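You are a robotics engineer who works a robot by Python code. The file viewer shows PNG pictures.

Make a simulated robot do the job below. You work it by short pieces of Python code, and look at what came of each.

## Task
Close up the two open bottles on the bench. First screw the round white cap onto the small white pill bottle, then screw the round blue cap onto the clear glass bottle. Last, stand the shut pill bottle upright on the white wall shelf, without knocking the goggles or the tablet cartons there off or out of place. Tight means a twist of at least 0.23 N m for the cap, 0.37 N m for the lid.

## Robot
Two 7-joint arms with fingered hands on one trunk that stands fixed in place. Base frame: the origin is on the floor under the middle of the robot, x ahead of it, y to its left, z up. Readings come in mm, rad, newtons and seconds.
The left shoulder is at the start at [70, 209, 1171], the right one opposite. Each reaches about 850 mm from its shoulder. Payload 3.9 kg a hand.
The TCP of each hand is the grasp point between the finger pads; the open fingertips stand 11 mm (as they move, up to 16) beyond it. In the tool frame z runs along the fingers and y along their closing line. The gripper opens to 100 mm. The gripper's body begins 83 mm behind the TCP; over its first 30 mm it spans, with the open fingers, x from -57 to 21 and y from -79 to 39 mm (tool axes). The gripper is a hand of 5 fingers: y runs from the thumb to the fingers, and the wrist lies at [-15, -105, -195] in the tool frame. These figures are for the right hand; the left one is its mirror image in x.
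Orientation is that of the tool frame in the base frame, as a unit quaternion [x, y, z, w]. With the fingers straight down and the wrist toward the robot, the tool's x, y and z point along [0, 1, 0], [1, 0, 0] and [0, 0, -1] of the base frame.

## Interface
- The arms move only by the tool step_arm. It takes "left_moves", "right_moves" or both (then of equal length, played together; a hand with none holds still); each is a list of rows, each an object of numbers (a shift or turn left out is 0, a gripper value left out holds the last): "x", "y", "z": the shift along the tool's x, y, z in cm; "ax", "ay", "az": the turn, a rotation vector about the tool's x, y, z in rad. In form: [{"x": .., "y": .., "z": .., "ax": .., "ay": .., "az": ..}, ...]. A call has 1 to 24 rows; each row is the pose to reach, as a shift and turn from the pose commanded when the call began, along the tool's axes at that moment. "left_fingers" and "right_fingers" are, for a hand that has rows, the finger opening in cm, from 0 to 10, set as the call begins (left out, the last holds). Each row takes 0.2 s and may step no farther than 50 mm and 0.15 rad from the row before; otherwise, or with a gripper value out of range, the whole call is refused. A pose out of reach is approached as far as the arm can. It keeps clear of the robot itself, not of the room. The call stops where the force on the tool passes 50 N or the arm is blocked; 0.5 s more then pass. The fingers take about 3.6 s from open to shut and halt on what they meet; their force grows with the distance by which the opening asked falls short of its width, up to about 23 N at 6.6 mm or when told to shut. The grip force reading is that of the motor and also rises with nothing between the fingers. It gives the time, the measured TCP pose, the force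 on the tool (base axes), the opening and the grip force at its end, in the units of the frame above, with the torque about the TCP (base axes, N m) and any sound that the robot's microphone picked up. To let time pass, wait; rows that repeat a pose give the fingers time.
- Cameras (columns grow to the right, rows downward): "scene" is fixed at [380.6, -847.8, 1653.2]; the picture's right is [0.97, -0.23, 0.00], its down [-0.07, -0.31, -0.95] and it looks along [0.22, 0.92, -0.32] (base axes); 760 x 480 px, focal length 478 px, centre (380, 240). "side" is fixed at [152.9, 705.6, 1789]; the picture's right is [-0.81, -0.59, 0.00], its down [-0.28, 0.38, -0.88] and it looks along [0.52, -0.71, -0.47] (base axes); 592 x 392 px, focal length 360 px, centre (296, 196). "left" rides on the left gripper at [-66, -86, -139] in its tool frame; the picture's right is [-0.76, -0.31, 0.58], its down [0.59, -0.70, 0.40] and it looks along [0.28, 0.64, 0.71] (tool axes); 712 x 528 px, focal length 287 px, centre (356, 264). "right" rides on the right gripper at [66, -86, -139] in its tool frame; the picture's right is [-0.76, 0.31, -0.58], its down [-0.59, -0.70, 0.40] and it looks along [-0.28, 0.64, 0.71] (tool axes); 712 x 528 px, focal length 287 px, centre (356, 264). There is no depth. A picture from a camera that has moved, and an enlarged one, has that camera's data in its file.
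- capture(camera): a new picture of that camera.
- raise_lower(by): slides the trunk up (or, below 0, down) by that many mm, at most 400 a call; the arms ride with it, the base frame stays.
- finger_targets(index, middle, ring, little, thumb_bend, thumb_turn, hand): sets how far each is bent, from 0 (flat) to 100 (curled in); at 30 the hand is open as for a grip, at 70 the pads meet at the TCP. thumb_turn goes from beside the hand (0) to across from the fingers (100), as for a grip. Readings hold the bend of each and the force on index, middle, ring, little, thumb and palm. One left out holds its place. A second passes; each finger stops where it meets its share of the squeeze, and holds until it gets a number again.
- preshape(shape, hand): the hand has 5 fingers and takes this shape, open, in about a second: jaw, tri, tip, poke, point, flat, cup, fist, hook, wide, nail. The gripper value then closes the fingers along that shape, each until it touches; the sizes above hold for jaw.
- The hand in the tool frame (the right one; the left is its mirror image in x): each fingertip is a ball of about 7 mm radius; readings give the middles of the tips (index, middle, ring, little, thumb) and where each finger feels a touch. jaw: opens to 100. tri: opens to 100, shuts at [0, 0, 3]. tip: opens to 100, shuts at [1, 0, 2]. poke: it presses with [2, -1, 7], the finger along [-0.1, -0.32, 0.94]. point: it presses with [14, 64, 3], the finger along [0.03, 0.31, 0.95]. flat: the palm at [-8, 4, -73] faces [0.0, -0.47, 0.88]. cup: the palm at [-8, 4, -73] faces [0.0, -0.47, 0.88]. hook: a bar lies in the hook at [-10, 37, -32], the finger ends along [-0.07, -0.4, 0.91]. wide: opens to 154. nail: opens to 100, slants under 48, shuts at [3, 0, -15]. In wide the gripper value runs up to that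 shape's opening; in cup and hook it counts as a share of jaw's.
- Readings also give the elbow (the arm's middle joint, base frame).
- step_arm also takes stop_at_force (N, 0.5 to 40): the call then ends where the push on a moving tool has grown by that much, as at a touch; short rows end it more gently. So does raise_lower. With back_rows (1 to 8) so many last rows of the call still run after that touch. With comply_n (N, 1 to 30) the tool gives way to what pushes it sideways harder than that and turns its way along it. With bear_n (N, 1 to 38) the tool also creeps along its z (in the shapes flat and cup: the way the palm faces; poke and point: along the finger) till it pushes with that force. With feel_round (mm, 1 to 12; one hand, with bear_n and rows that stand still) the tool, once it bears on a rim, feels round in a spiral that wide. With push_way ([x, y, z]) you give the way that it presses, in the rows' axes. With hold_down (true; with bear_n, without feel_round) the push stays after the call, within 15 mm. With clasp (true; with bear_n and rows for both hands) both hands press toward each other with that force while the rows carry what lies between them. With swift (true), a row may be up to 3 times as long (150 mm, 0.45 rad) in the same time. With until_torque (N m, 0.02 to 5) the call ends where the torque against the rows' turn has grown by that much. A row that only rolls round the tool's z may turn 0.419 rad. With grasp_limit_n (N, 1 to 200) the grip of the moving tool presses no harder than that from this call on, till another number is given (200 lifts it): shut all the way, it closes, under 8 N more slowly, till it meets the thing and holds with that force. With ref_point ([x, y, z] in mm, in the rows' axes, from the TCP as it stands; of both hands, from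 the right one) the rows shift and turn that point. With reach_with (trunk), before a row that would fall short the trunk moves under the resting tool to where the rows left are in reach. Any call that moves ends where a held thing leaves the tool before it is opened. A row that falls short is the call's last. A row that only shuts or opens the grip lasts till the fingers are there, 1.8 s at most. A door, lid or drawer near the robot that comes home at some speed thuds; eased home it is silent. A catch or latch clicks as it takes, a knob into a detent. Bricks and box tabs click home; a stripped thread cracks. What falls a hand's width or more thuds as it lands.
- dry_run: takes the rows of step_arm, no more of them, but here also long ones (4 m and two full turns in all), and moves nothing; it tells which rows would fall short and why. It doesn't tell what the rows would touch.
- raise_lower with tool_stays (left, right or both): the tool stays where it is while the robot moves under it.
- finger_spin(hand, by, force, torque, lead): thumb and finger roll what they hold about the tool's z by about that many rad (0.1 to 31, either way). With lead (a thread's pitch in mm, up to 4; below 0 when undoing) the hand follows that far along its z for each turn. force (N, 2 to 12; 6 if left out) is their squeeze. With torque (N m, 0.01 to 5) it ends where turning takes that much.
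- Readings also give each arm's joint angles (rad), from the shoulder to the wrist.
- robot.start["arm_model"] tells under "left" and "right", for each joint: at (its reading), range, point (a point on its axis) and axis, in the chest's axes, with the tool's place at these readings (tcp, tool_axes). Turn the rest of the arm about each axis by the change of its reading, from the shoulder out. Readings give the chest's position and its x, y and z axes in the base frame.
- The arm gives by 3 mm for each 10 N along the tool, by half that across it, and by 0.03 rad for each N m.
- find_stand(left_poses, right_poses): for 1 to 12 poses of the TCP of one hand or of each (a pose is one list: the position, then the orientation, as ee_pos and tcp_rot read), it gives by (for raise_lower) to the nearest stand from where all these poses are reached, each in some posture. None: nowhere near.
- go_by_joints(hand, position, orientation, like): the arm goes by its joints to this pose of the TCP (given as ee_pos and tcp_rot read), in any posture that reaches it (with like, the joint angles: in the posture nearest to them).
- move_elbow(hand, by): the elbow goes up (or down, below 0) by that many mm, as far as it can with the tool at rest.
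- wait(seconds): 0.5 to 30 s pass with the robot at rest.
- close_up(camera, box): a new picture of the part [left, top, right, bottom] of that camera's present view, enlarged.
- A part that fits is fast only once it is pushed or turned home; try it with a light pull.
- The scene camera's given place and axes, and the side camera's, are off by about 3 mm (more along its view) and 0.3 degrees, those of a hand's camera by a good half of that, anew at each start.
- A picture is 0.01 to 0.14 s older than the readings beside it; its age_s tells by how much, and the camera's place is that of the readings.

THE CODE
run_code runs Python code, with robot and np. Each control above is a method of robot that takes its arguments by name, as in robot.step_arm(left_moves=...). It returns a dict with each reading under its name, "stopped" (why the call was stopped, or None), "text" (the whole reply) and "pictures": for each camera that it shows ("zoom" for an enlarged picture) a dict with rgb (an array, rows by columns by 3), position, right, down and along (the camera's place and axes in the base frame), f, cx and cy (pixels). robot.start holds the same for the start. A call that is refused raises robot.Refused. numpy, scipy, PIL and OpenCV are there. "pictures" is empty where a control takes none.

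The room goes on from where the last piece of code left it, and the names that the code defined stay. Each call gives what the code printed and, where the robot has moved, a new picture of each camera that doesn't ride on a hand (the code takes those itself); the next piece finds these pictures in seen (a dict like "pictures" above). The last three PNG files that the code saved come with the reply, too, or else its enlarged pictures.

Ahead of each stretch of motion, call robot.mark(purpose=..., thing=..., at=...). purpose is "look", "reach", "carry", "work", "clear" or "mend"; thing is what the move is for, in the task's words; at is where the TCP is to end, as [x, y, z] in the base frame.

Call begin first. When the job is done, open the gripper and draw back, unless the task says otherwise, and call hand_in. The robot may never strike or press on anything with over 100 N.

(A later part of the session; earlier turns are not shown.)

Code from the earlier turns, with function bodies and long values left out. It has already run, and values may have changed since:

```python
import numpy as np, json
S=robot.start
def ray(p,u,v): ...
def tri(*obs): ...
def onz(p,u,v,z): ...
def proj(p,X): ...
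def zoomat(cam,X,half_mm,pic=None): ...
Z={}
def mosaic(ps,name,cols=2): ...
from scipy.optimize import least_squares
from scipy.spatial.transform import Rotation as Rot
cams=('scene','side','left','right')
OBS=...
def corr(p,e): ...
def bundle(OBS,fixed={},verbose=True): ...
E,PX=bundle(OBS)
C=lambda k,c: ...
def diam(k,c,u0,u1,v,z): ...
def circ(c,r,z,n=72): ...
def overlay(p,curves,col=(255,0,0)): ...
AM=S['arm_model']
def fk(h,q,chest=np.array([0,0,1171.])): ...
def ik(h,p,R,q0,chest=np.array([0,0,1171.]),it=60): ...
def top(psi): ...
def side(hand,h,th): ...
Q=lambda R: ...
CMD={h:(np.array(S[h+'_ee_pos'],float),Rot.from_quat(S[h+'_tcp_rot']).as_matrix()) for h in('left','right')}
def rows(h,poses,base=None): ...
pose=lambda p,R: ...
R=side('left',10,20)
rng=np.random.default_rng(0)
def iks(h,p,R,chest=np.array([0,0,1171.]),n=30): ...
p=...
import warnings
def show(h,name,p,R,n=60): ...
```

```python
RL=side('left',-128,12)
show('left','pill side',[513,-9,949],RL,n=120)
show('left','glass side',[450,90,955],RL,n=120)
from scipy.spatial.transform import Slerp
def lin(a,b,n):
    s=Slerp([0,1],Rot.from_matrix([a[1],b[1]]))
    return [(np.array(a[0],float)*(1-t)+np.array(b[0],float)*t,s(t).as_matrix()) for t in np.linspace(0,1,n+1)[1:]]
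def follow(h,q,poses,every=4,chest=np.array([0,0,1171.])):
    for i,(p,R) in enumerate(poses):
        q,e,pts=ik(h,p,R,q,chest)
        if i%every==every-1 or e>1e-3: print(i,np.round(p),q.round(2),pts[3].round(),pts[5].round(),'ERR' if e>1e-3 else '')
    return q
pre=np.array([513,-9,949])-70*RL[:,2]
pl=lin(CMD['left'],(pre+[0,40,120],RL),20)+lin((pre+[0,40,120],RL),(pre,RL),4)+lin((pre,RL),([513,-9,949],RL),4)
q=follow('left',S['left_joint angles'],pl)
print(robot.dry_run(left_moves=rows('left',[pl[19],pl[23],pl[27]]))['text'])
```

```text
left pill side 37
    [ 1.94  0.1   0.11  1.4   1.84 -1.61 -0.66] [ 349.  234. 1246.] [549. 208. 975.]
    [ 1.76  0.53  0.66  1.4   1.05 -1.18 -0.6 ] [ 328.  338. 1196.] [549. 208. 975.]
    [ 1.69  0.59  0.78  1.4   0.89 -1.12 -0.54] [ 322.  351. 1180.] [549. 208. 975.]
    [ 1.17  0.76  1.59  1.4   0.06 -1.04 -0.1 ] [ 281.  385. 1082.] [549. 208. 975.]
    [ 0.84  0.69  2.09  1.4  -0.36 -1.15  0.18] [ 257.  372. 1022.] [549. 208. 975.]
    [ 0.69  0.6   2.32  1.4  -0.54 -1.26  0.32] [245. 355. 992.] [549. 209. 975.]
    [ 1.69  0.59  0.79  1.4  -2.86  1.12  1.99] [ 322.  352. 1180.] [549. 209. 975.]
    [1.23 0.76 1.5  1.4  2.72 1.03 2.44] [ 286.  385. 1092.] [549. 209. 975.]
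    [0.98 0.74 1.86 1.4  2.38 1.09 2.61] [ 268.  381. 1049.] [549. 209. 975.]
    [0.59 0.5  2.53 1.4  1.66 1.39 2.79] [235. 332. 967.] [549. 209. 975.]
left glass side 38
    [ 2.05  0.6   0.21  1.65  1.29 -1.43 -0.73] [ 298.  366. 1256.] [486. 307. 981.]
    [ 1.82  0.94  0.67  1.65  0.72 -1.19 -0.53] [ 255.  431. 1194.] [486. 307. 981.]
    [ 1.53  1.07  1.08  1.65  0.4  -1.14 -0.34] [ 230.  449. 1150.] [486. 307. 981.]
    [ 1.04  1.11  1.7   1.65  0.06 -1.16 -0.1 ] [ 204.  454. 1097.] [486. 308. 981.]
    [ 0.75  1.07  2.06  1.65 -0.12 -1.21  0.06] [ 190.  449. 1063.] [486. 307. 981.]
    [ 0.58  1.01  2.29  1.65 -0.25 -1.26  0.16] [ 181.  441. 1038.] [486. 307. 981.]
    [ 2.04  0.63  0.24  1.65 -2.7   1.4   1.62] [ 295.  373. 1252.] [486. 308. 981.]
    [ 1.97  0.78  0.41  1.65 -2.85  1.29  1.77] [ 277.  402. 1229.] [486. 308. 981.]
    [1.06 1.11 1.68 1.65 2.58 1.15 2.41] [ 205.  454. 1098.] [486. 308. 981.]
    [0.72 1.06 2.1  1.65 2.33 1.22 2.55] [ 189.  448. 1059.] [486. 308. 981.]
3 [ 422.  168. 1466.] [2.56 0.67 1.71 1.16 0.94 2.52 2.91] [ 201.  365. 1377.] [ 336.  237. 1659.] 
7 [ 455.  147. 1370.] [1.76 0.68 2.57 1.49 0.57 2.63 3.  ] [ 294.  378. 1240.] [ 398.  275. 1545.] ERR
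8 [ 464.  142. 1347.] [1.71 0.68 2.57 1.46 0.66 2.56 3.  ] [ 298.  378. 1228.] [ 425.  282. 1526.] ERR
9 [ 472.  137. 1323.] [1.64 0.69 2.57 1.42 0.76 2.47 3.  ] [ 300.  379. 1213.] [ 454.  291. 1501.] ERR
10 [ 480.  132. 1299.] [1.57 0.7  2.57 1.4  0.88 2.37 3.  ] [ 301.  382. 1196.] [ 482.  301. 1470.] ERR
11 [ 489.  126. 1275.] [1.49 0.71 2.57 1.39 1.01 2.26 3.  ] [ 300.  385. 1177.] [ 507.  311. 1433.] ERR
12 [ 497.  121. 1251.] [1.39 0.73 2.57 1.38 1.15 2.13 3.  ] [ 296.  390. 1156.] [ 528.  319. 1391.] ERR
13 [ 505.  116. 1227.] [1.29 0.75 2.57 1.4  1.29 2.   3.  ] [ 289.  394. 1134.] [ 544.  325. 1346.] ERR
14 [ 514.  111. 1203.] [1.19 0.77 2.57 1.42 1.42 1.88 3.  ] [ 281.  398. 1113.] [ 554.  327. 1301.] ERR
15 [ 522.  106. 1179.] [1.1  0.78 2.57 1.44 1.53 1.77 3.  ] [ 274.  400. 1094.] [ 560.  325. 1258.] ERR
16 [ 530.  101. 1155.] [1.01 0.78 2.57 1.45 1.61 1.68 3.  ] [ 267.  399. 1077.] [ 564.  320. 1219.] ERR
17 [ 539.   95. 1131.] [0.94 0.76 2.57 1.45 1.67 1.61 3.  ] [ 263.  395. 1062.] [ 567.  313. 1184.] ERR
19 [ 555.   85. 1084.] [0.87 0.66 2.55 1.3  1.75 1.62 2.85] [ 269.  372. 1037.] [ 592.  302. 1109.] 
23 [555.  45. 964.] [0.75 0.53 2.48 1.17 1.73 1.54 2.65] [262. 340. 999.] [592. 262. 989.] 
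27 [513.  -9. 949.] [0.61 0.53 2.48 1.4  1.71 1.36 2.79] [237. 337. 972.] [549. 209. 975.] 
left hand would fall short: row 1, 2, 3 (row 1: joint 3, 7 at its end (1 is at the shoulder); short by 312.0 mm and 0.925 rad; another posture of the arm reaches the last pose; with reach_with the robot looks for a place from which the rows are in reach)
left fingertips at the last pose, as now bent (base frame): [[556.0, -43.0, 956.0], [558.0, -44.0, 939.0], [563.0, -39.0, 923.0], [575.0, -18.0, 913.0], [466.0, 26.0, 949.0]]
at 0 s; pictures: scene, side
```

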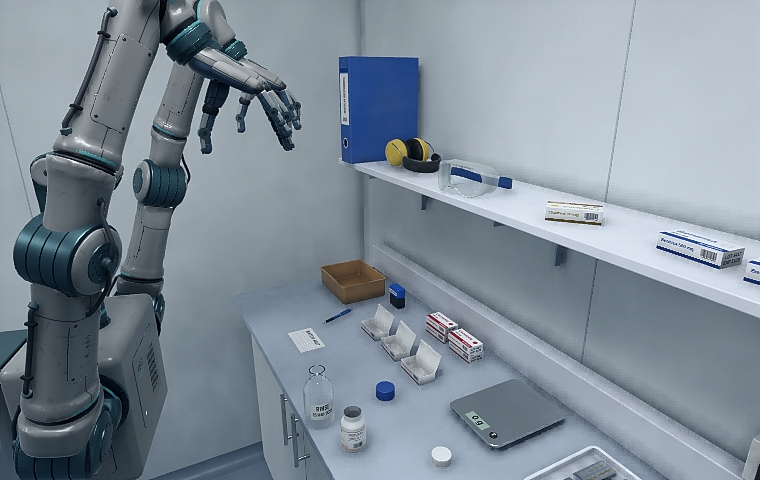

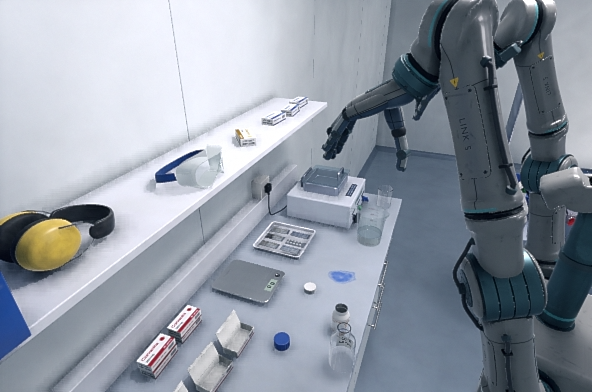

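```python
def jpath(h,q0,q1):
    q0=np.array(q0);a=fk(h,q0)[0];b=fk(h,q1)[0];u=(b-a)/np.linalg.norm(b-a)
    for t in np.linspace(0,1,9):
        x,R,pts,_=fk(h,q0+(q1-q0)*t);d=x-a
        print(round(t,2),x.round(),'off',np.linalg.norm(d-u*np.clip(d@u,0,None)).round(),'z',R[:,2].round(2),pts[3].round(),pts[5].round())
preL=np.array([513,-9,949])-60*RL[:,2]+[15,0,70]
qL,e,_=ik('left',preL,RL,[1.17,.76,1.59,1.4,.06,-1.04,-.1]);print(preL,qL.round(2),e);jpath('left',S['left_joint angles'],qL)
preR=np.array([675,-97,1000.])
qR,e,_=ik('right',preR,top(45),[1.7,.6,1.3,1.2,-1.3,-1.2,.8]);print(qR.round(2),e);jpath('right',S['right_joint angles'],qR)
print('right carry, turn')
q=follow('right',qR,lin((preR,top(45)),([513,-9,1010],top(160)),16))
q=follow('right',q,[([513,-9,990],top(a)) for a in range(150,-60,-10)],3)
print('left to shelf')
RS=side('left',-20,12)
q0,_,_=ik('left',np.array([513,-9,949.]),RL,qL)
pl=lin(([513,-9,949],RL),([545,10,1110],RL),4)+lin(([545,10,1110],RL),([660,330,1480],RS),20)+lin(([660,330,1480],RS),([782,356,1460],RS),4)
q=follow('left',q0,pl,2)
```

```text
[ 564.1324677    37.24744968 1031.47470145] [ 1.33  0.75  1.61  1.24  0.13 -1.26  0.12] 1.6662067043755476e-05
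0.0 [ 389.  189. 1563.] off 0.0 z [ 0. -0. -1.] [ 153.  230. 1448.] [ 283.  194. 1758.]
0.12 [ 496.  301. 1526.] off 155.0 z [-0.01  0.62 -0.79] [ 203.  251. 1425.] [ 396.  204. 1698.]
0.25 [ 608.  370. 1517.] off 281.0 z [ 0.15  0.95 -0.26] [ 246.  271. 1392.] [ 490.  212. 1619.]
0.38 [ 721.  371. 1508.] off 369.0 z [0.45 0.84 0.3 ] [ 281.  291. 1352.] [ 561.  219. 1527.]
0.5 [ 811.  307. 1470.] off 410.0 z [0.69 0.34 0.64] [ 305.  311. 1306.] [ 609.  226. 1428.]
0.62 [ 845.  204. 1392.] off 391.0 z [ 0.68 -0.32  0.66] [ 319.  330. 1257.] [ 635.  232. 1327.]
0.75 [ 807.  101. 1280.] off 309.0 z [ 0.35 -0.83  0.44] [ 321.  349. 1207.] [ 640.  239. 1230.]
0.88 [ 703.   38. 1154.] off 171.0 z [-0.15 -0.98  0.11] [ 312.  367. 1160.] [ 628.  247. 1139.]
1.0 [ 564.   37. 1031.] off 0.0 z [-0.6  -0.77 -0.21] [ 294.  384. 1118.] [ 601.  255. 1057.]
[ 1.64  0.63  1.53  1.25 -1.09 -1.12  0.1 ] 1.8389817164752304e-05
0.0 [ 351. -101. 1563.] off 0.0 z [ 0.  0. -1.] [ 134. -220. 1453.] [ 248. -127. 1758.]
0.12 [ 473. -227. 1562.] off 165.0 z [ 0.15 -0.63 -0.76] [ 178. -237. 1438.] [ 342. -135. 1716.]
0.25 [ 564. -306. 1608.] off 292.0 z [ 0.21 -0.97 -0.11] [ 218. -255. 1416.] [ 424. -142. 1659.]
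0.38 [ 640. -300. 1660.] off 359.0 z [ 0.28 -0.74  0.61] [ 253. -272. 1386.] [ 492. -149. 1592.]
0.5 [ 705. -212. 1659.] off 372.0 z [ 0.37 -0.06  0.93] [ 282. -289. 1352.] [ 545. -155. 1516.]
0.62 [ 749.  -92. 1566.] off 347.0 z [0.39 0.66 0.64] [ 303. -306. 1313.] [ 584. -162. 1436.]
0.75 [ 756.   -8. 1387.] off 279.0 z [ 0.29  0.95 -0.06] [ 317. -322. 1271.] [ 607. -168. 1354.]
0.88 [ 726.   -9. 1176.] off 159.0 z [ 0.12  0.67 -0.74] [ 323. -338. 1229.] [ 616. -175. 1273.]
1.0 [ 675.  -97. 1000.] off 0.0 z [ 0.  0. -1.] [ 320. -354. 1187.] [ 611. -182. 1195.]
right carry, turn
3 [ 634.  -75. 1002.] [ 1.56  0.59  1.67  1.2  -0.79 -1.37 -0.37] [ 325. -345. 1172.] [ 619. -180. 1197.] 
7 [ 594.  -53. 1005.] [ 1.53  0.49  1.73  1.1  -0.54 -1.72 -0.67] [ 338. -318. 1166.] [ 631. -152. 1200.] 
11 [ 554.  -31. 1008.] [ 1.54  0.35  1.73  1.02 -0.31 -2.1  -0.84] [ 351. -281. 1167.] [ 634. -100. 1202.] 
15 [ 513.   -9. 1010.] [ 1.57  0.23  1.68  1.01 -0.06 -2.46 -0.92] [ 357. -245. 1175.] [ 617.  -31. 1205.] 
2 [513  -9 990] [ 1.46  0.44  1.78  1.28 -0.44 -1.95 -0.76] [ 342. -305. 1147.] [ 592.  -80. 1185.] 
5 [513  -9 990] [ 1.45  0.64  1.77  1.56 -0.75 -1.5  -0.44] [ 318. -357. 1146.] [ 546. -110. 1185.] 
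8 [513  -9 990] [ 1.52  0.77  1.67  1.82 -1.14 -1.18  0.11] [ 297. -389. 1162.] [ 491. -113. 1185.] 
11 [513  -9 990] [ 1.64  0.79  1.53  1.99 -1.55 -1.19  0.93] [ 294. -392. 1186.] [ 442.  -88. 1185.] 
14 [513  -9 990] [ 1.75  0.67  1.43  2.04 -1.64 -1.51  1.74] [ 311. -364. 1211.] [ 412.  -42. 1185.] 
17 [513  -9 990] [ 1.87  0.46  1.33  1.94 -1.4  -1.86  2.44] [ 331. -311. 1244.] [ 409.   13. 1185.] 
20 [513  -9 990] [ 1.99  0.23  1.19  1.72 -1.   -2.06  2.97] [ 336. -248. 1278.] [ 434.   62. 1185.] 
left to shelf
1 [ 529.    0. 1030.] [ 1.33  0.81  1.59  1.45  0.06 -1.06  0.07] [ 285.  396. 1118.] [ 565.  218. 1055.] 
3 [ 545.   10. 1110.] [ 1.48  0.81  1.61  1.42  0.07 -1.13  0.25] [ 289.  397. 1152.] [ 581.  227. 1136.] 
5 [ 556.   42. 1147.] [ 1.56  0.97  1.59  1.57 -0.01 -0.93  0.3 ] [ 257.  430. 1169.] [ 551.  262. 1173.] 
7 [ 568.   74. 1184.] [ 1.67  1.1   1.56  1.69 -0.12 -0.76  0.41] [ 226.  452. 1186.] [ 522.  290. 1210.] 
9 [ 580.  106. 1221.] [ 1.83  1.2   1.48  1.78 -0.31 -0.6   0.6 ] [ 198.  467. 1202.] [ 494.  309. 1247.] 
11 [ 591.  138. 1258.] [ 2.05  1.26  1.34  1.83 -0.61 -0.5   0.93] [ 175.  475. 1218.] [ 469.  321. 1284.] 
13 [ 602.  170. 1295.] [ 2.3   1.29  1.17  1.86 -1.   -0.47  1.39] [ 158.  477. 1234.] [ 448.  327. 1321.] 
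15 [ 614.  202. 1332.] [ 2.48  1.27  1.07  1.85 -1.34 -0.55  1.84] [ 149.  476. 1250.] [ 433.  328. 1358.] 
17 [ 626.  234. 1369.] [ 2.58  1.22  1.05  1.81 -1.54 -0.7   2.17] [ 148.  471. 1267.] [ 424.  323. 1395.] 
19 [ 637.  266. 1406.] [ 2.64  1.14  1.05  1.73 -1.63 -0.87  2.39] [ 152.  460. 1289.] [ 422.  316. 1432.] 
21 [ 648.  298. 1443.] [ 2.68  1.03  1.04  1.62 -1.66 -1.03  2.54] [ 159.  443. 1316.] [ 428.  307. 1469.] 
23 [ 660.  330. 1480.] [ 2.69  0.9   1.02  1.45 -1.66 -1.17  2.65] [ 171.  418. 1343.] [ 442.  297. 1506.] 
25 [ 721.  343. 1470.] [ 2.54  0.77  1.03  1.2  -1.67 -1.01  2.54] [ 210.  391. 1347.] [ 503.  310. 1496.] 
27 [ 782.  356. 1460.] [ 2.35  0.59  1.07  0.82 -1.59 -0.86  2.34] [ 260.  348. 1339.] [ 564.  323. 1486.]
at 0 s; pictures: none, as the robot has not moved
```

```python
def dry(**k):
    r=robot.dry_run(**{h+'_moves':rows(h,p) for h,p in k.items()});print('\n'.join(l for l in r['text'].split('\n') if 'fingertips' not in l));return r
seq=[([600,-100,1150],top(45)),([683,-95,916],top(55)),([683,-95,1010],top(55)),([600,-50,1015],top(100)),([513,-9,1010],top(160))]+[([513,-9,990],top(a)) for a in (160,130,100,80,60,50,40,30,20,10,0)]
dry(right=seq)
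seq=seq[:3]+[([513,-9,1080],top(55)),([621,142,1080],top(50)),([621,142,920],top(50)),([621,142,1070],top(50)),([530,115,1070],top(90)),([450,90,1060],top(140))]+[([450,90,1035],top(a)) for a in (150,130,100,80,60,50,40,30,20,10,0,-10)]
dry(right=seq)
```

```text
every row is in reach
right hand would fall short: row 21 (row 21: joint 6, 7 at its end (1 is at the shoulder); short by 2.0 mm and 0.192 rad; another posture of the arm reaches the last pose; with reach_with the robot looks for a place from which the rows are in reach)
at 0 s; pictures: scene, side
```

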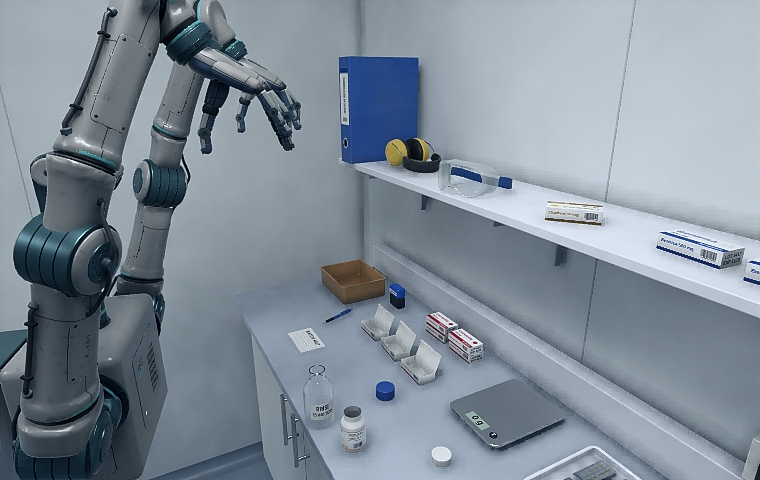

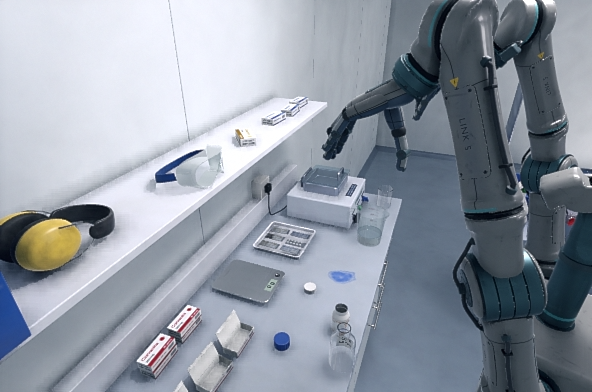

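```python
LAST=dict(S)
def rep(r,hs=('left','right'),full=False):
    LAST.update(r)
    print('t',r.get('t'),'stopped:',r['stopped'],'chest',r.get('chest position'))
    for h in hs:
        R=Rot.from_quat(r[h+'_tcp_rot']).as_matrix()
        print(' ',h,r[h+'_ee_pos'],'cmd',np.round(CMD[h][0],1),'rot err',Rot.from_matrix(R@CMD[h][1].T).as_rotvec().round(3),'F',r[h+'_ft_force'],'T',r[h+'_wrist_torque'],'gap',r[h+'_finger_gap'],'grip',r[h+'_grip_force'],r[h+'_finger forces'])
        print('    q',r[h+'_joint angles'],'elbow',r[h+'_elbow'])
        if full: print('    tips',r[h+'_fingertips'],r[h+'_bend'])
    known=set(S.keys())
    for l in r['text'].split('\n'):
        if l.split(':')[0] not in known: print('  >',l)
PILL=np.array([512.9,-9.3]);GLASS=np.array([450.5,90.5]);WCAP=np.array([683.3,-95.2]);BCAP=np.array([621.5,142.5])
tgt=np.array([560,50,1150.])
qL,e,_=ik('left',tgt,RL,qL);print(qL.round(2),e)
robot.mark(purpose='reach',thing='small white pill bottle',at=[513,-9,949])
try:
    r=robot.go_by_joints(hand='left',position=list(map(float,tgt)),orientation=Q(RL),like=list(map(float,qL)))
    CMD['left']=(tgt,RL);rep(r)
except robot.Refused as e: print('refused',e)
```

```text
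[ 1.54  0.83  1.63  1.33  0.13 -1.29  0.35] 1.597230078999796e-05
t 5.9 stopped: None chest [0.5, 0.1, 1170.1]
  left [560.7, 51.7, 1149.9] cmd [ 560.   50. 1150.] rot err [ 0.003 -0.     0.001] F [-0.5, -0.1, 0.2] T [-0.01, 0.0, -0.01] gap 99.7 grip 0.0 [0.1, 0.0, 0.1, 0.0, 0.0, 0.0]
    q [1.599, 0.833, 1.546, 1.328, 0.185, -1.285, 0.318] elbow [284.7, 405.0, 1174.0]
  right [350.7, -100.5, 1563.7] cmd [ 350.7 -100.7 1563.6] rot err [0. 0. 0.] F [-0.2, 0.1, -0.5] T [-0.01, -0.02, -0.03] gap 99.9 grip 0.1 [0.1, 0.0, 0.0, 0.0, 0.1, 0.0]
    q [2.958, 0.126, 1.166, 0.524, 1.035, 2.789, 2.267] elbow [132.7, -217.6, 1452.3]
at 6 s; pictures: scene, side
```

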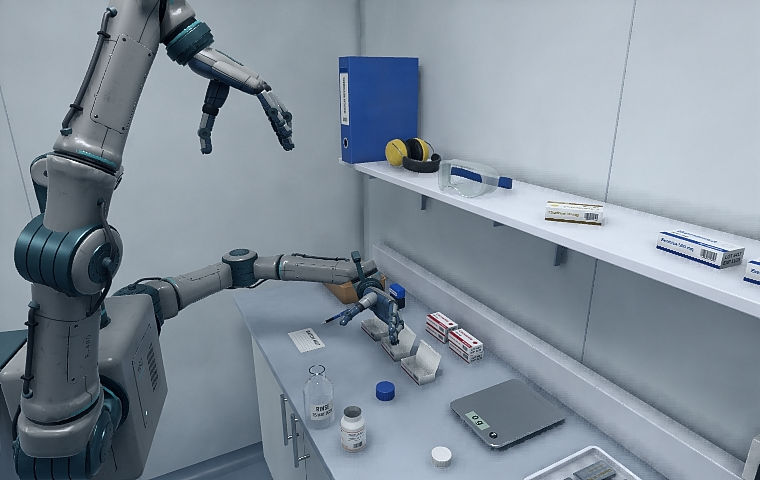

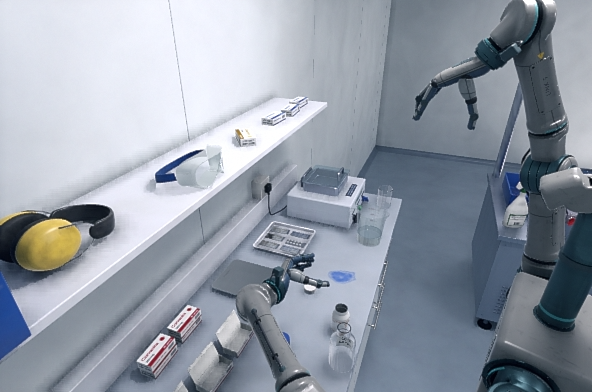

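```python
cap=lambda c:robot.capture(camera=c)['pictures'][c]
L1=cap('left')
Z['p1','left']=zoomat('left',[513,-9,960],50,L1);Z['g1','left']=zoomat('left',[450,90,1020],50,L1)
Z['h1','scene']=zoomat('scene',[580,130,1170],130)
cur=[circ(PILL,19.2,985.2),circ(GLASS,18.7,1034),circ(PILL,26.5,958),circ(PILL,26.5,902),circ(GLASS,35,899),circ(BCAP,23,923.4),circ(WCAP,21,915)]
mosaic([overlay(corr(L1,E['left']),cur),Z['p1','left'],Z['g1','left'],Z['h1','scene']],'a.png')
print(proj(C('p1','left'),PX['pill']),proj(C('g1','left'),PX['glass']))
```

```text
[437.79826691 201.82072797] [401.72474247 731.61914191]
at 6 s; pictures: a.png
```

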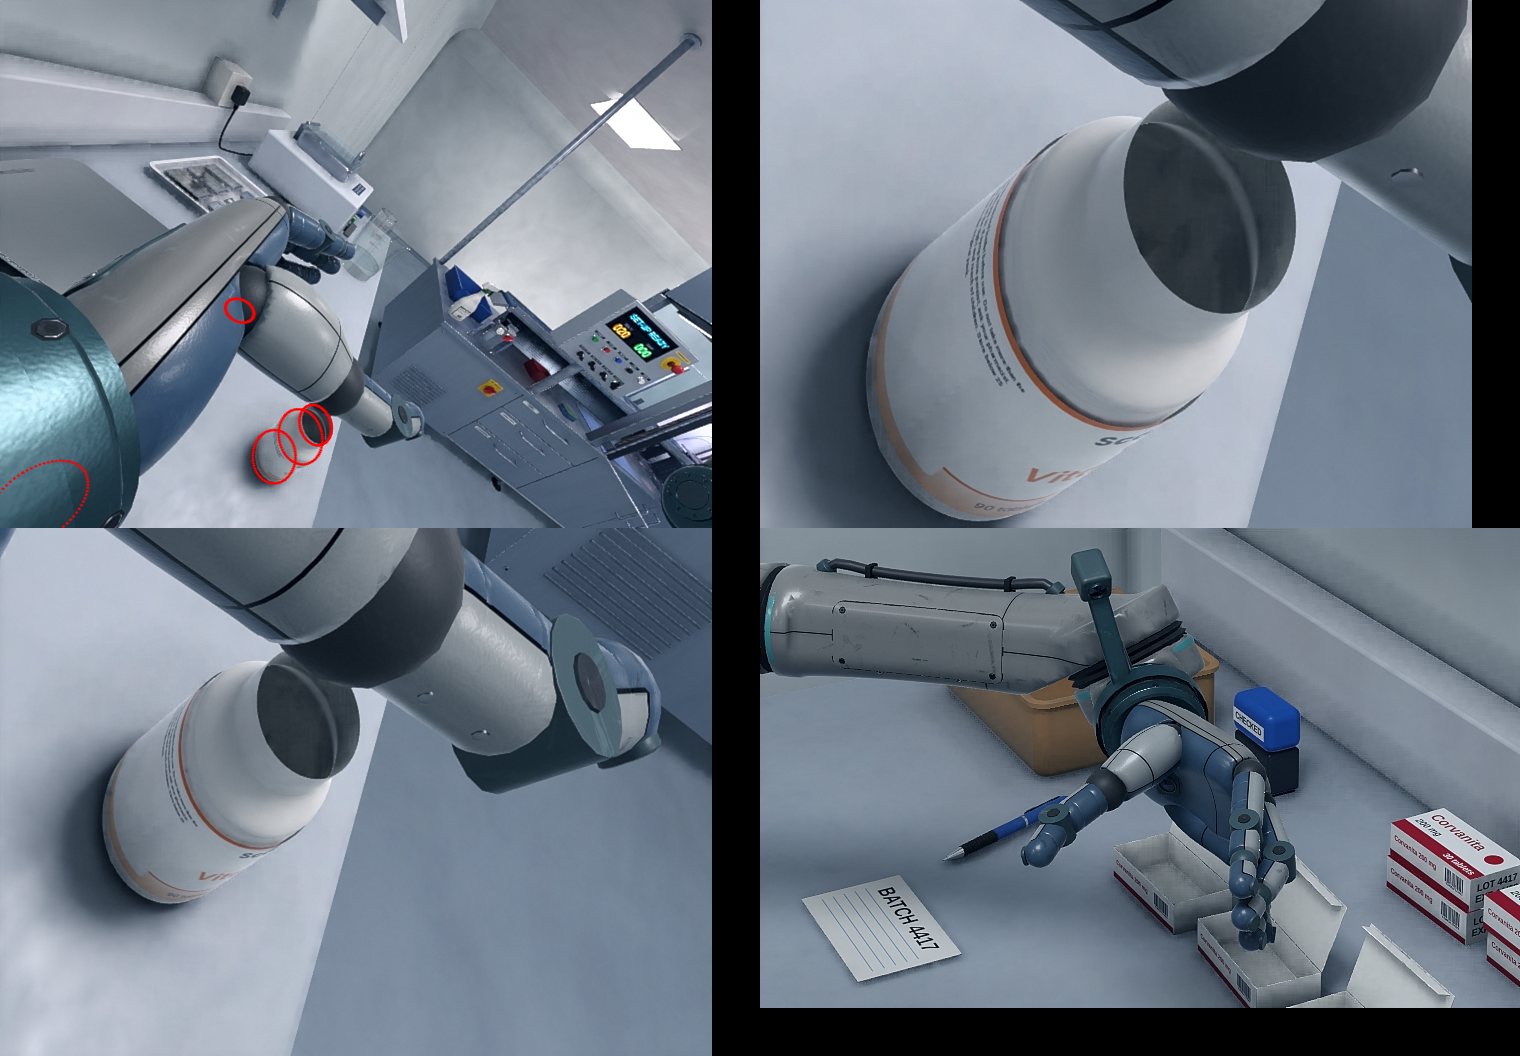

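```python
from scipy.interpolate import PchipInterpolator
from scipy.ndimage import gaussian_filter1d
OBS.append(('pill','left',Z['p1','left'],450,205))
def curve(h,wps,smooth=0.06,base=None):
    """dense, rounded path through waypoints; returns function of s in 0..1 and its length in full-speed rows"""
    pts=[base or CMD[h]]+[(np.array(p,float),R) for p,R in wps]
    L=[max(np.linalg.norm(b[0]-a[0])/50,Rot.from_matrix(b[1]@a[1].T).magnitude()/0.15,1e-4) for a,b in zip(pts,pts[1:])]
    s=np.r_[0,np.cumsum(L)]/sum(L);s[-1]=1;u=np.linspace(0,1,401)
    P=np.stack([np.interp(u,s,[p[0][i] for p in pts]) for i in range(3)],1)
    q=Slerp(s,Rot.from_matrix([p[1] for p in pts]))(u).as_quat()
    for i in range(1,len(q)):
        if q[i]@q[i-1]<0:q[i]*=-1
    D=np.c_[P,q]
    if smooth and len(wps)>1:
        ext=np.r_[2*D[0]-D[:0:-1],D,2*D[-1]-D[-2::-1]];D=gaussian_filter1d(ext,smooth*400,axis=0)[400:801]
    def f(t):
        d=np.array([np.interp(t,u,D[:,i]) for i in range(7)]);return d[:3],Rot.from_quat(d[3:]).as_matrix()
    return f,sum(L)
def ease(n,a=2,b=3):
    v=np.array([min(1,(i+1)/(a+1),(n-i)/(b+1)) for i in range(n)]);return np.cumsum(v)/v.sum()
def plan(n=None,smooth=0.06,speed=0.85,a=2,b=3,**w):
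    cs={h:curve(h,p,smooth) for h,p in w.items()}
    if n is None:
        n=2
        while np.diff(np.r_[0,ease(n,a,b)]).max()*max(c[1] for c in cs.values())>speed:n+=1
    return {h:[c[0](t) for t in ease(n,a,b)] for h,c in cs.items()}
def run(pl,full=False,**kw):
    n=len(next(iter(pl.values())))
    for i in range(0,n,24):
        part={h:p[i:i+24] for h,p in pl.items()}
        r=robot.step_arm(**{h+'_moves':rows(h,p) for h,p in part.items()},**kw)
        for h,p in part.items():
            CMD[h]=(np.array(p[-1][0],float),p[-1][1]) if not r['stopped'] else (np.array(r[h+'_ee_pos'],float),Rot.from_quat(r[h+'_tcp_rot']).as_matrix())
        rep(r,full=full)
        if r['stopped']:break
    return r
pl=plan(left=[([527,8,1010],RL),([513,-7,958],RL)],right=[([640,-98,1110],top(48)),([683,-95,975],top(55))])
print(len(pl['left']));dry(**pl)
robot.mark(purpose='reach',thing='round white cap (right hand) and small white pill bottle (left hand)',at=[683,-95,916])
r=robot.preshape(shape='tri',hand='right');rep(r,('right',),True)
r=run(pl,full=True,left_fingers=8.0,right_fingers=6.4)
L2=cap('left');R2=cap('right')
Z['w2','right']=zoomat('right',PX['wcap'],45,R2);Z['h2','scene']=zoomat('scene',[590,-40,960],110)
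mosaic([overlay(corr(L2,E['left']),cur),overlay(corr(R2,E['right']),cur),Z['w2','right'],Z['h2','scene']],'a.png')
print(proj(C('w2','right'),PX['wcap']))
```

```text
19
every row is in reach
t 6.8 stopped: None chest [0.5, 0.0, 1170.1]
  right [350.7, -100.8, 1563.7] cmd [ 350.7 -100.7 1563.6] rot err [0. 0. 0.] F [-0.2, 0.6, -0.4] T [0.03, 0.0, 0.02] gap 99.9 grip 0.0 [0.0, 0.0, 0.0, 0.0, 0.0, 0.0]
    q [2.958, 0.126, 1.166, 0.524, 1.035, 2.789, 2.267] elbow [132.7, -217.6, 1452.3]
    tips [[7.3, 55.4, 0.2], [-7.8, 56.9, 3.5], [-24.8, -15.0, -35.9], [-34.9, -14.3, -40.8], [0.2, -58.5, 2.9]] [31.0, 30.0, 91.0, 91.0, 29.0, 98.0]
t 11.1 stopped: None chest [0.4, -0.1, 1171.4]
  left [513.2, -7.3, 958.5] cmd [513.  -7. 958.] rot err [ 0.002 -0.003  0.001] F [0.4, -0.6, -0.1] T [0.02, 0.01, 0.01] gap 81.0 grip 0.1 [0.0, 0.0, 0.1, 0.0, 0.1, 0.0]
    q [1.244, 0.771, 1.504, 1.415, 0.129, -1.026, -0.136] elbow [286.3, 389.4, 1096.1]
    tips [[-6.5, 47.4, 2.6], [11.2, 47.0, 3.4], [27.2, 46.8, 0.1], [43.2, 47.3, -16.7], [-0.1, -47.3, 2.7]] [38.0, 38.0, 38.0, 38.0, 37.0, 98.0]
  right [683.2, -94.2, 974.5] cmd [683. -95. 975.] rot err [-0.003  0.005 -0.   ] F [-0.7, 0.4, 0.2] T [0.01, -0.04, 0.02] gap 62.1 grip 0.1 [0.1, 0.0, 0.0, 0.1, 0.0, 0.1]
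    q [1.487, 0.553, 1.717, 1.091, 1.412, 1.237, 2.3] elbow [331.1, -336.4, 1153.6]
    tips [[8.0, 39.3, 4.1], [-9.3, 39.8, 4.8], [-24.3, -17.4, -40.5], [-33.8, -14.4, -48.7], [-0.5, -40.0, 2.7]] [45.0, 45.0, 93.0, 96.0, 45.0, 99.0]
  > left joints allow a turn about the tool's z of: [1.222, -2.269]
  > right joints allow a turn about the tool's z of: [0.349, -0.524]
[343.95378143 265.40319052]
at 11 s; pictures: scene, side, a.png
```

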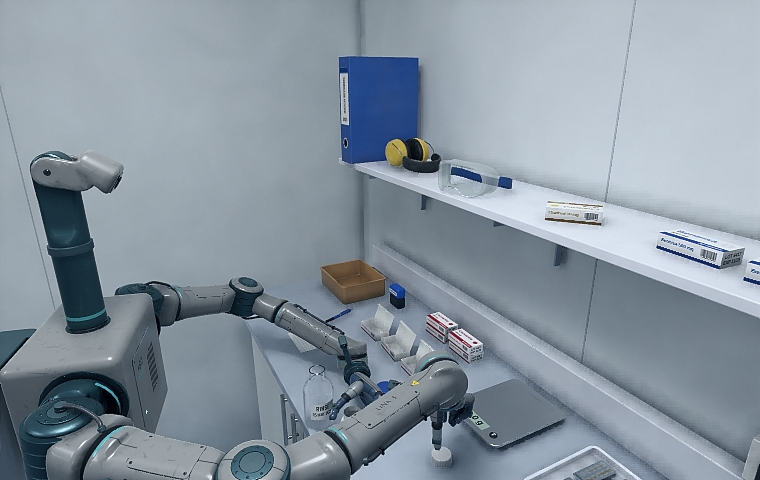

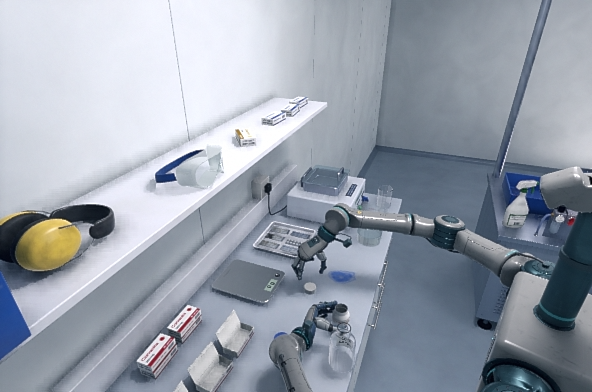

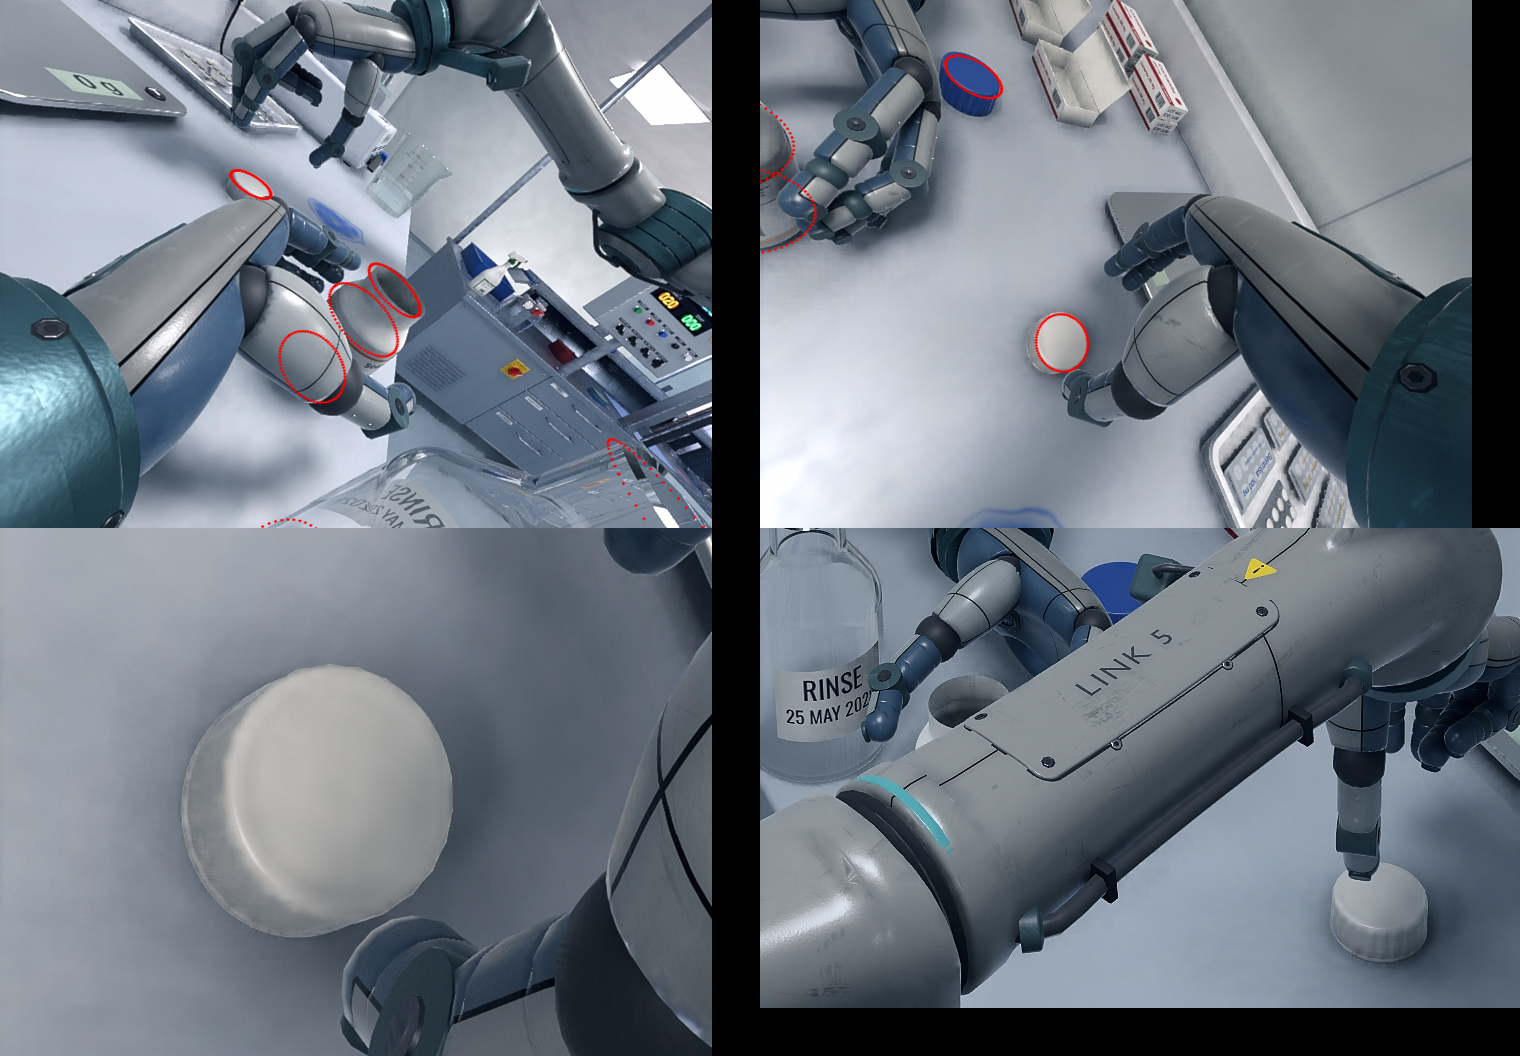

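```python
Z['p2','left']=zoomat('left',PX['pill'],30,L2);Z['w2','left']=zoomat('left',[740,-85,915],75,L2);Z['b2','right']=zoomat('right',[660,150,915],60,R2)
mosaic([Z['p2','left'],Z['w2','left'],Z['b2','right']],'a.png')
print(proj(C('p2','left'),PX['pill']),proj(C('w2','left'),[PX['wcap'],PX['T']])+[760,0],proj(C('b2','right'),[PX['bcap'],PX['ob']])+[0,528])
```

```text
[361.7266829  256.66037177] [[1273.05054834  398.18448929]
 [ 924.0228918    75.31679002]] [[171.68234016 696.18862871]
 [541.97632433 901.64143929]]
at 11 s; pictures: a.png
```

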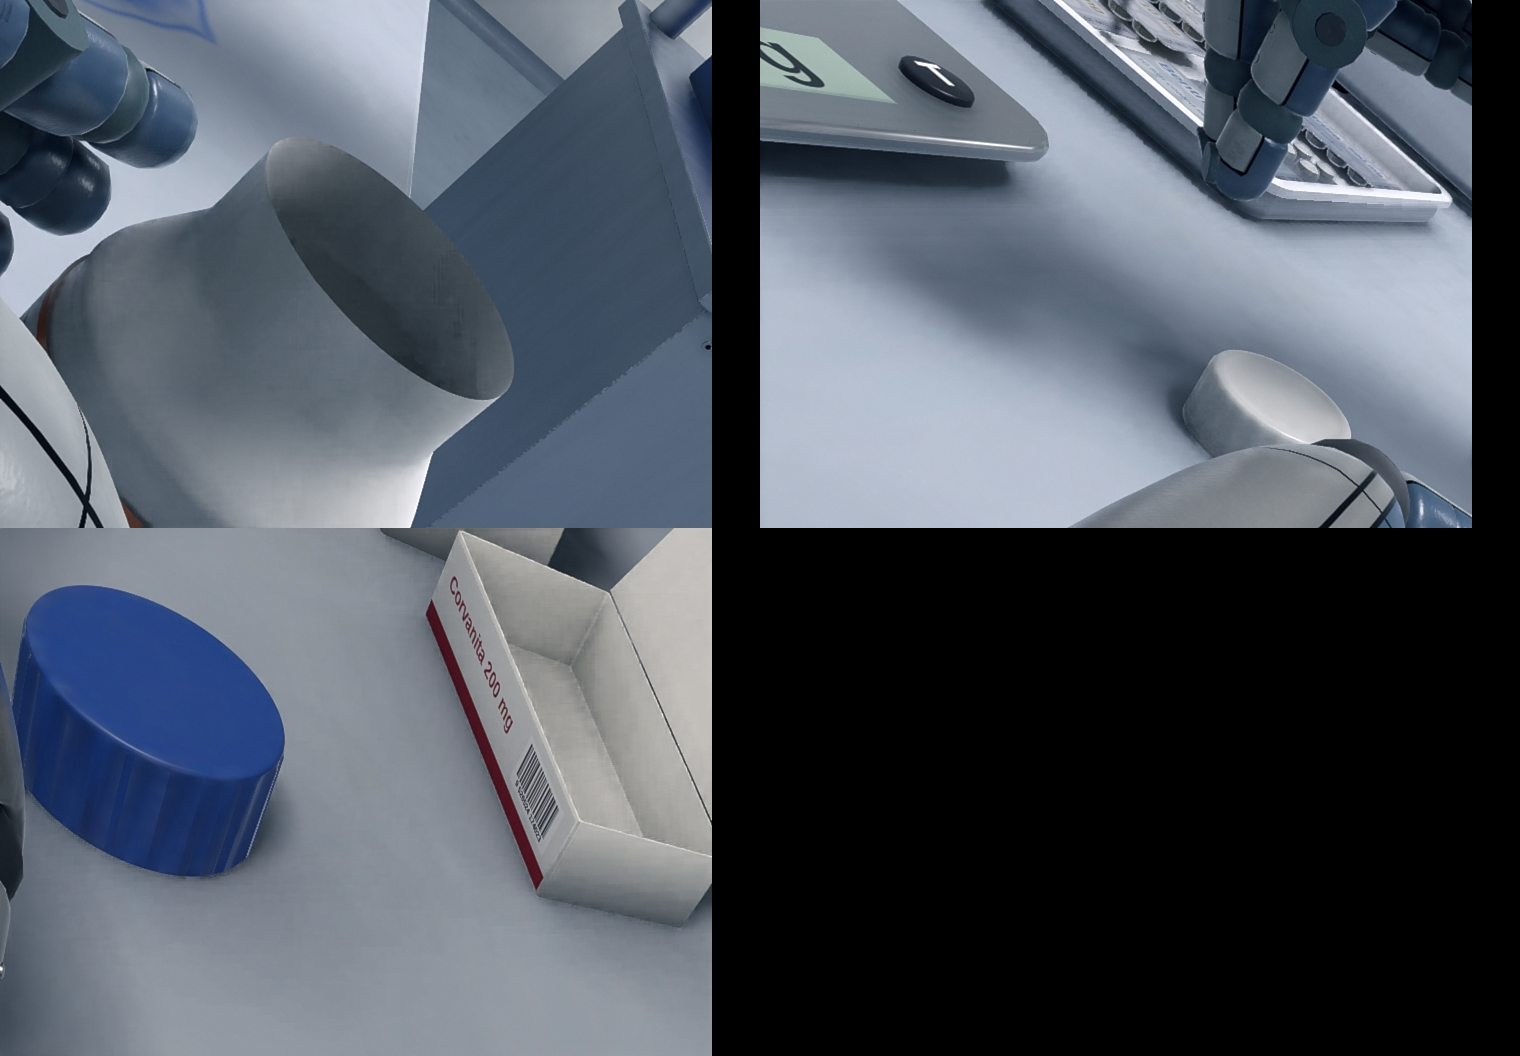

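```python
OBS=[o if len(o)==6 else o+(1.0,) for o in OBS];OBS[-1]=OBS[-1][:5]+(5.,)
OBS+=[('pill','left',Z['p2','left'],393,266,6.),('wcap','left',Z['w2','left'],1283-760,399,4.),('T','left',Z['w2','left'],937-760,77,4.),('bcap','right',Z['b2','right'],158,683-528,7.),('ob','right',Z['b2','right'],537,893-528,5.),('wcap','right',Z['w2','right'],339,263,4.)]
def bundle(OBS,fixed={},verbose=True):
    names=sorted({o[0] for o in OBS})
    X0=[tri(*[(o[2],o[3],o[4]) for o in OBS if o[0]==n])[0] for n in names]
    sig={c:np.array([3,3,5,.005,.005,.005])*(0.6 if c in('left','right') else 1)*0.8 for c in cams}
    ns=np.array([.5,.5,.5,.0015,.0015,.0015])
    def res(x):
        E={c:x[6*i:6*i+6]*sig[c] for i,c in enumerate(cams)};X=dict(zip(names,x[36:].reshape(-1,3)))
        N={'left':x[24:30]*ns,'right':x[30:36]*ns}
        r=list(x[:36])
        for n,c,p,u,v,s in OBS: r+=list((proj(corr(p,E[c]+(N.get(c,0) if s==1 else 0)),X[n])-[u,v])/s)
        return np.array(r)
    s=least_squares(res,np.r_[np.zeros(36),np.ravel(X0)])
    E={c:s.x[6*i:6*i+6]*sig[c] for i,c in enumerate(cams)};X=dict(zip(names,s.x[36:].reshape(-1,3)))
    sd=np.sqrt(np.diag(np.linalg.inv(s.jac.T@s.jac)))[36:].reshape(-1,3)
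    print('rms',np.sqrt(np.mean(s.fun[36:]**2)),'max',np.abs(s.fun[36:]).max())
    for c in cams: print(c,E[c][:3].round(1),np.degrees(E[c][3:]).round(2))
    for n,d in zip(names,sd): print(n,X[n].round(1),d.round(1))
    return E,X
E,PX=bundle(OBS)
```

```text
rms 0.48272548491029277 max 1.6236298697983784
scene [-1.7 -0.3  1.6] [-0.07 -0.14  0.35]
side [-0.5 -0.9  2.4] [-0.03 -0.03 -0.09]
left [-0.8  0.3 -1. ] [-0.04  0.01  0.03]
right [0.8 0.3 0.9] [-0.01  0.09 -0.07]
T [808.6 -72.4 920. ] [1.1 0.9 1.1]
bcap [618.9 141.7 925.8] [1.  1.  1.1]
ben [1007.4 -330.9 1425.5] [1.5 1.2 1. ]
cb [ 877.8  -72.  1400. ] [1.2 0.9 0.9]
ct [ 904.8  -33.6 1425.8] [1.3 0.9 0.9]
dot [ 898.7  -67.2 1425.9] [1.3 0.9 0.9]
glass [ 448.6   90.  1036.1] [0.9 0.9 1. ]
ob [713.4 158.9 901. ] [1.  1.  1.2]
pill [510.8  -9.6 987.4] [0.9 0.8 0.9]
wcap [680.5 -95.4 917.2] [1.  0.9 1.1]
at 11 s; pictures: none, as the robot has not moved
```

```python
PILL=PX['pill'][:2].copy();GLASS=PX['glass'][:2].copy();WCAP=PX['wcap'][:2].copy();BCAP=PX['bcap'][:2].copy()
robot.mark(purpose='reach',thing='round white cap (right hand) and small white pill bottle (left hand)',at=[680.5,-95.4,914.5])
pl=plan(left=[([510.2,-10.3,951],RL)],right=[([680.5,-95.6,945],top(55)),([680.5,-95.6,914.5],top(55))],n=5,a=1,b=3)
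r=run(pl)
hold=lambda *hs,n=1:{h:[CMD[h]]*n for h in hs}
if not r['stopped'] and abs(r['left_ft_force'][2])<3 and abs(r['right_ft_force'][2])<3:
    r=run(hold('left','right',n=2),full=True,left_fingers=0,right_fingers=0)
L3=cap('left');R3=cap('right')
Z['w3','right']=zoomat('right',[*WCAP,910],40,R3);Z['w3','left']=zoomat('left',[*WCAP,915],45,L3);Z['p3','left']=zoomat('left',PX['pill'],35,L3)
cur=[circ(PILL,19.2,987.4),circ(GLASS,18.7,1036),circ(BCAP,23,925.8),circ(WCAP,21,917),circ(WCAP,21.5,901)]
mosaic([overlay(corr(R3,E['right']),cur),overlay(C('w3','right'),cur),overlay(C('w3','left'),cur),overlay(C('p3','left'),cur)],'a.png')
```

```text
t 12.6 stopped: None chest [-0.6, 0.2, 1171.4]
  left [510.2, -10.0, 950.3] cmd [510.2 -10.3 951. ] rot err [ 0.002 -0.003  0.001] F [0.1, -0.6, 0.0] T [0.0, -0.03, 0.01] gap 81.0 grip 0.1 [0.0, 0.1, 0.1, 0.1, 0.0, 0.0]
    q [1.211, 0.766, 1.534, 1.415, 0.099, -1.019, -0.134] elbow [282.6, 388.1, 1089.6]
  right [681.3, -96.9, 914.6] cmd [680.5 -95.6 914.5] rot err [-0.001  0.004 -0.001] F [0.2, -0.2, -0.2] T [0.01, -0.02, -0.02] gap 62.1 grip 0.1 [0.0, 0.0, 0.0, 0.0, 0.0, 0.0]
    q [1.382, 0.546, 1.712, 1.075, 1.421, 1.129, 2.292] elbow [326.0, -332.8, 1126.1]
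  > left joints allow a turn about the tool's z of: [1.222, -2.269]
  > right joints allow a turn about the tool's z of: [0.349, -0.524]
t 15.1 stopped: None chest [-0.7, 0.1, 1171.4]
  left [510.4, -10.2, 950.6] cmd [510.2 -10.3 951. ] rot err [ 0.    -0.007  0.001] F [0.2, -0.4, 0.4] T [-0.03, -0.05, -0.01] gap 37.3 grip 23.3 [12.4, 6.8, 3.5, 0.1, 22.5, 0.0]
    q [1.21, 0.766, 1.536, 1.415, 0.099, -1.019, -0.136] elbow [279.1, 389.6, 1087.9]
    tips [[-5.4, 25.9, 4.1], [11.1, 28.0, 4.7], [27.8, 25.4, 1.0], [43.2, 21.4, -10.9], [-1.2, -33.0, 2.6]] [54.0, 54.0, 56.0, 60.0, 55.0, 100.0]
  right [681.2, -97.0, 914.9] cmd [680.5 -95.6 914.5] rot err [-0.001  0.004 -0.001] F [0.2, -0.5, 0.9] T [-0.02, 0.04, -0.02] gap 29.7 grip 22.9 [10.4, 12.5, 0.1, 0.0, 22.1, 0.0]
    q [1.384, 0.546, 1.712, 1.077, 1.419, 1.129, 2.293] elbow [326.0, -332.8, 1126.1]
    tips [[9.0, 20.9, 3.7], [-8.6, 22.3, 3.5], [-23.4, -19.4, -53.2], [-32.0, -18.6, -61.6], [0.8, -28.8, 3.1]] [58.0, 58.0, 100.0, 100.0, 55.0, 100.0]
  > left_mean force: [0.19, -0.07, 0.27]
  > left_touch: [[-5.9, 23.1, 0.9], [10.4, 22.1, 6.1], [28.0, 21.2, 0.7], -, [-0.8, -28.5, 3.2]]
  > right_mean force: [0.04, -0.03, 0.18]
  > right_touch: [[7.4, 18.2, 3.6], [-6.1, 18.2, 4.1], -, -, [-0.1, -23.7, 2.9]]
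  > left joints allow a turn about the tool's z of: [1.222, -2.269]
  > right joints allow a turn about the tool's z of: [0.349, -0.524]
at 15 s; pictures: scene, side, a.png
```

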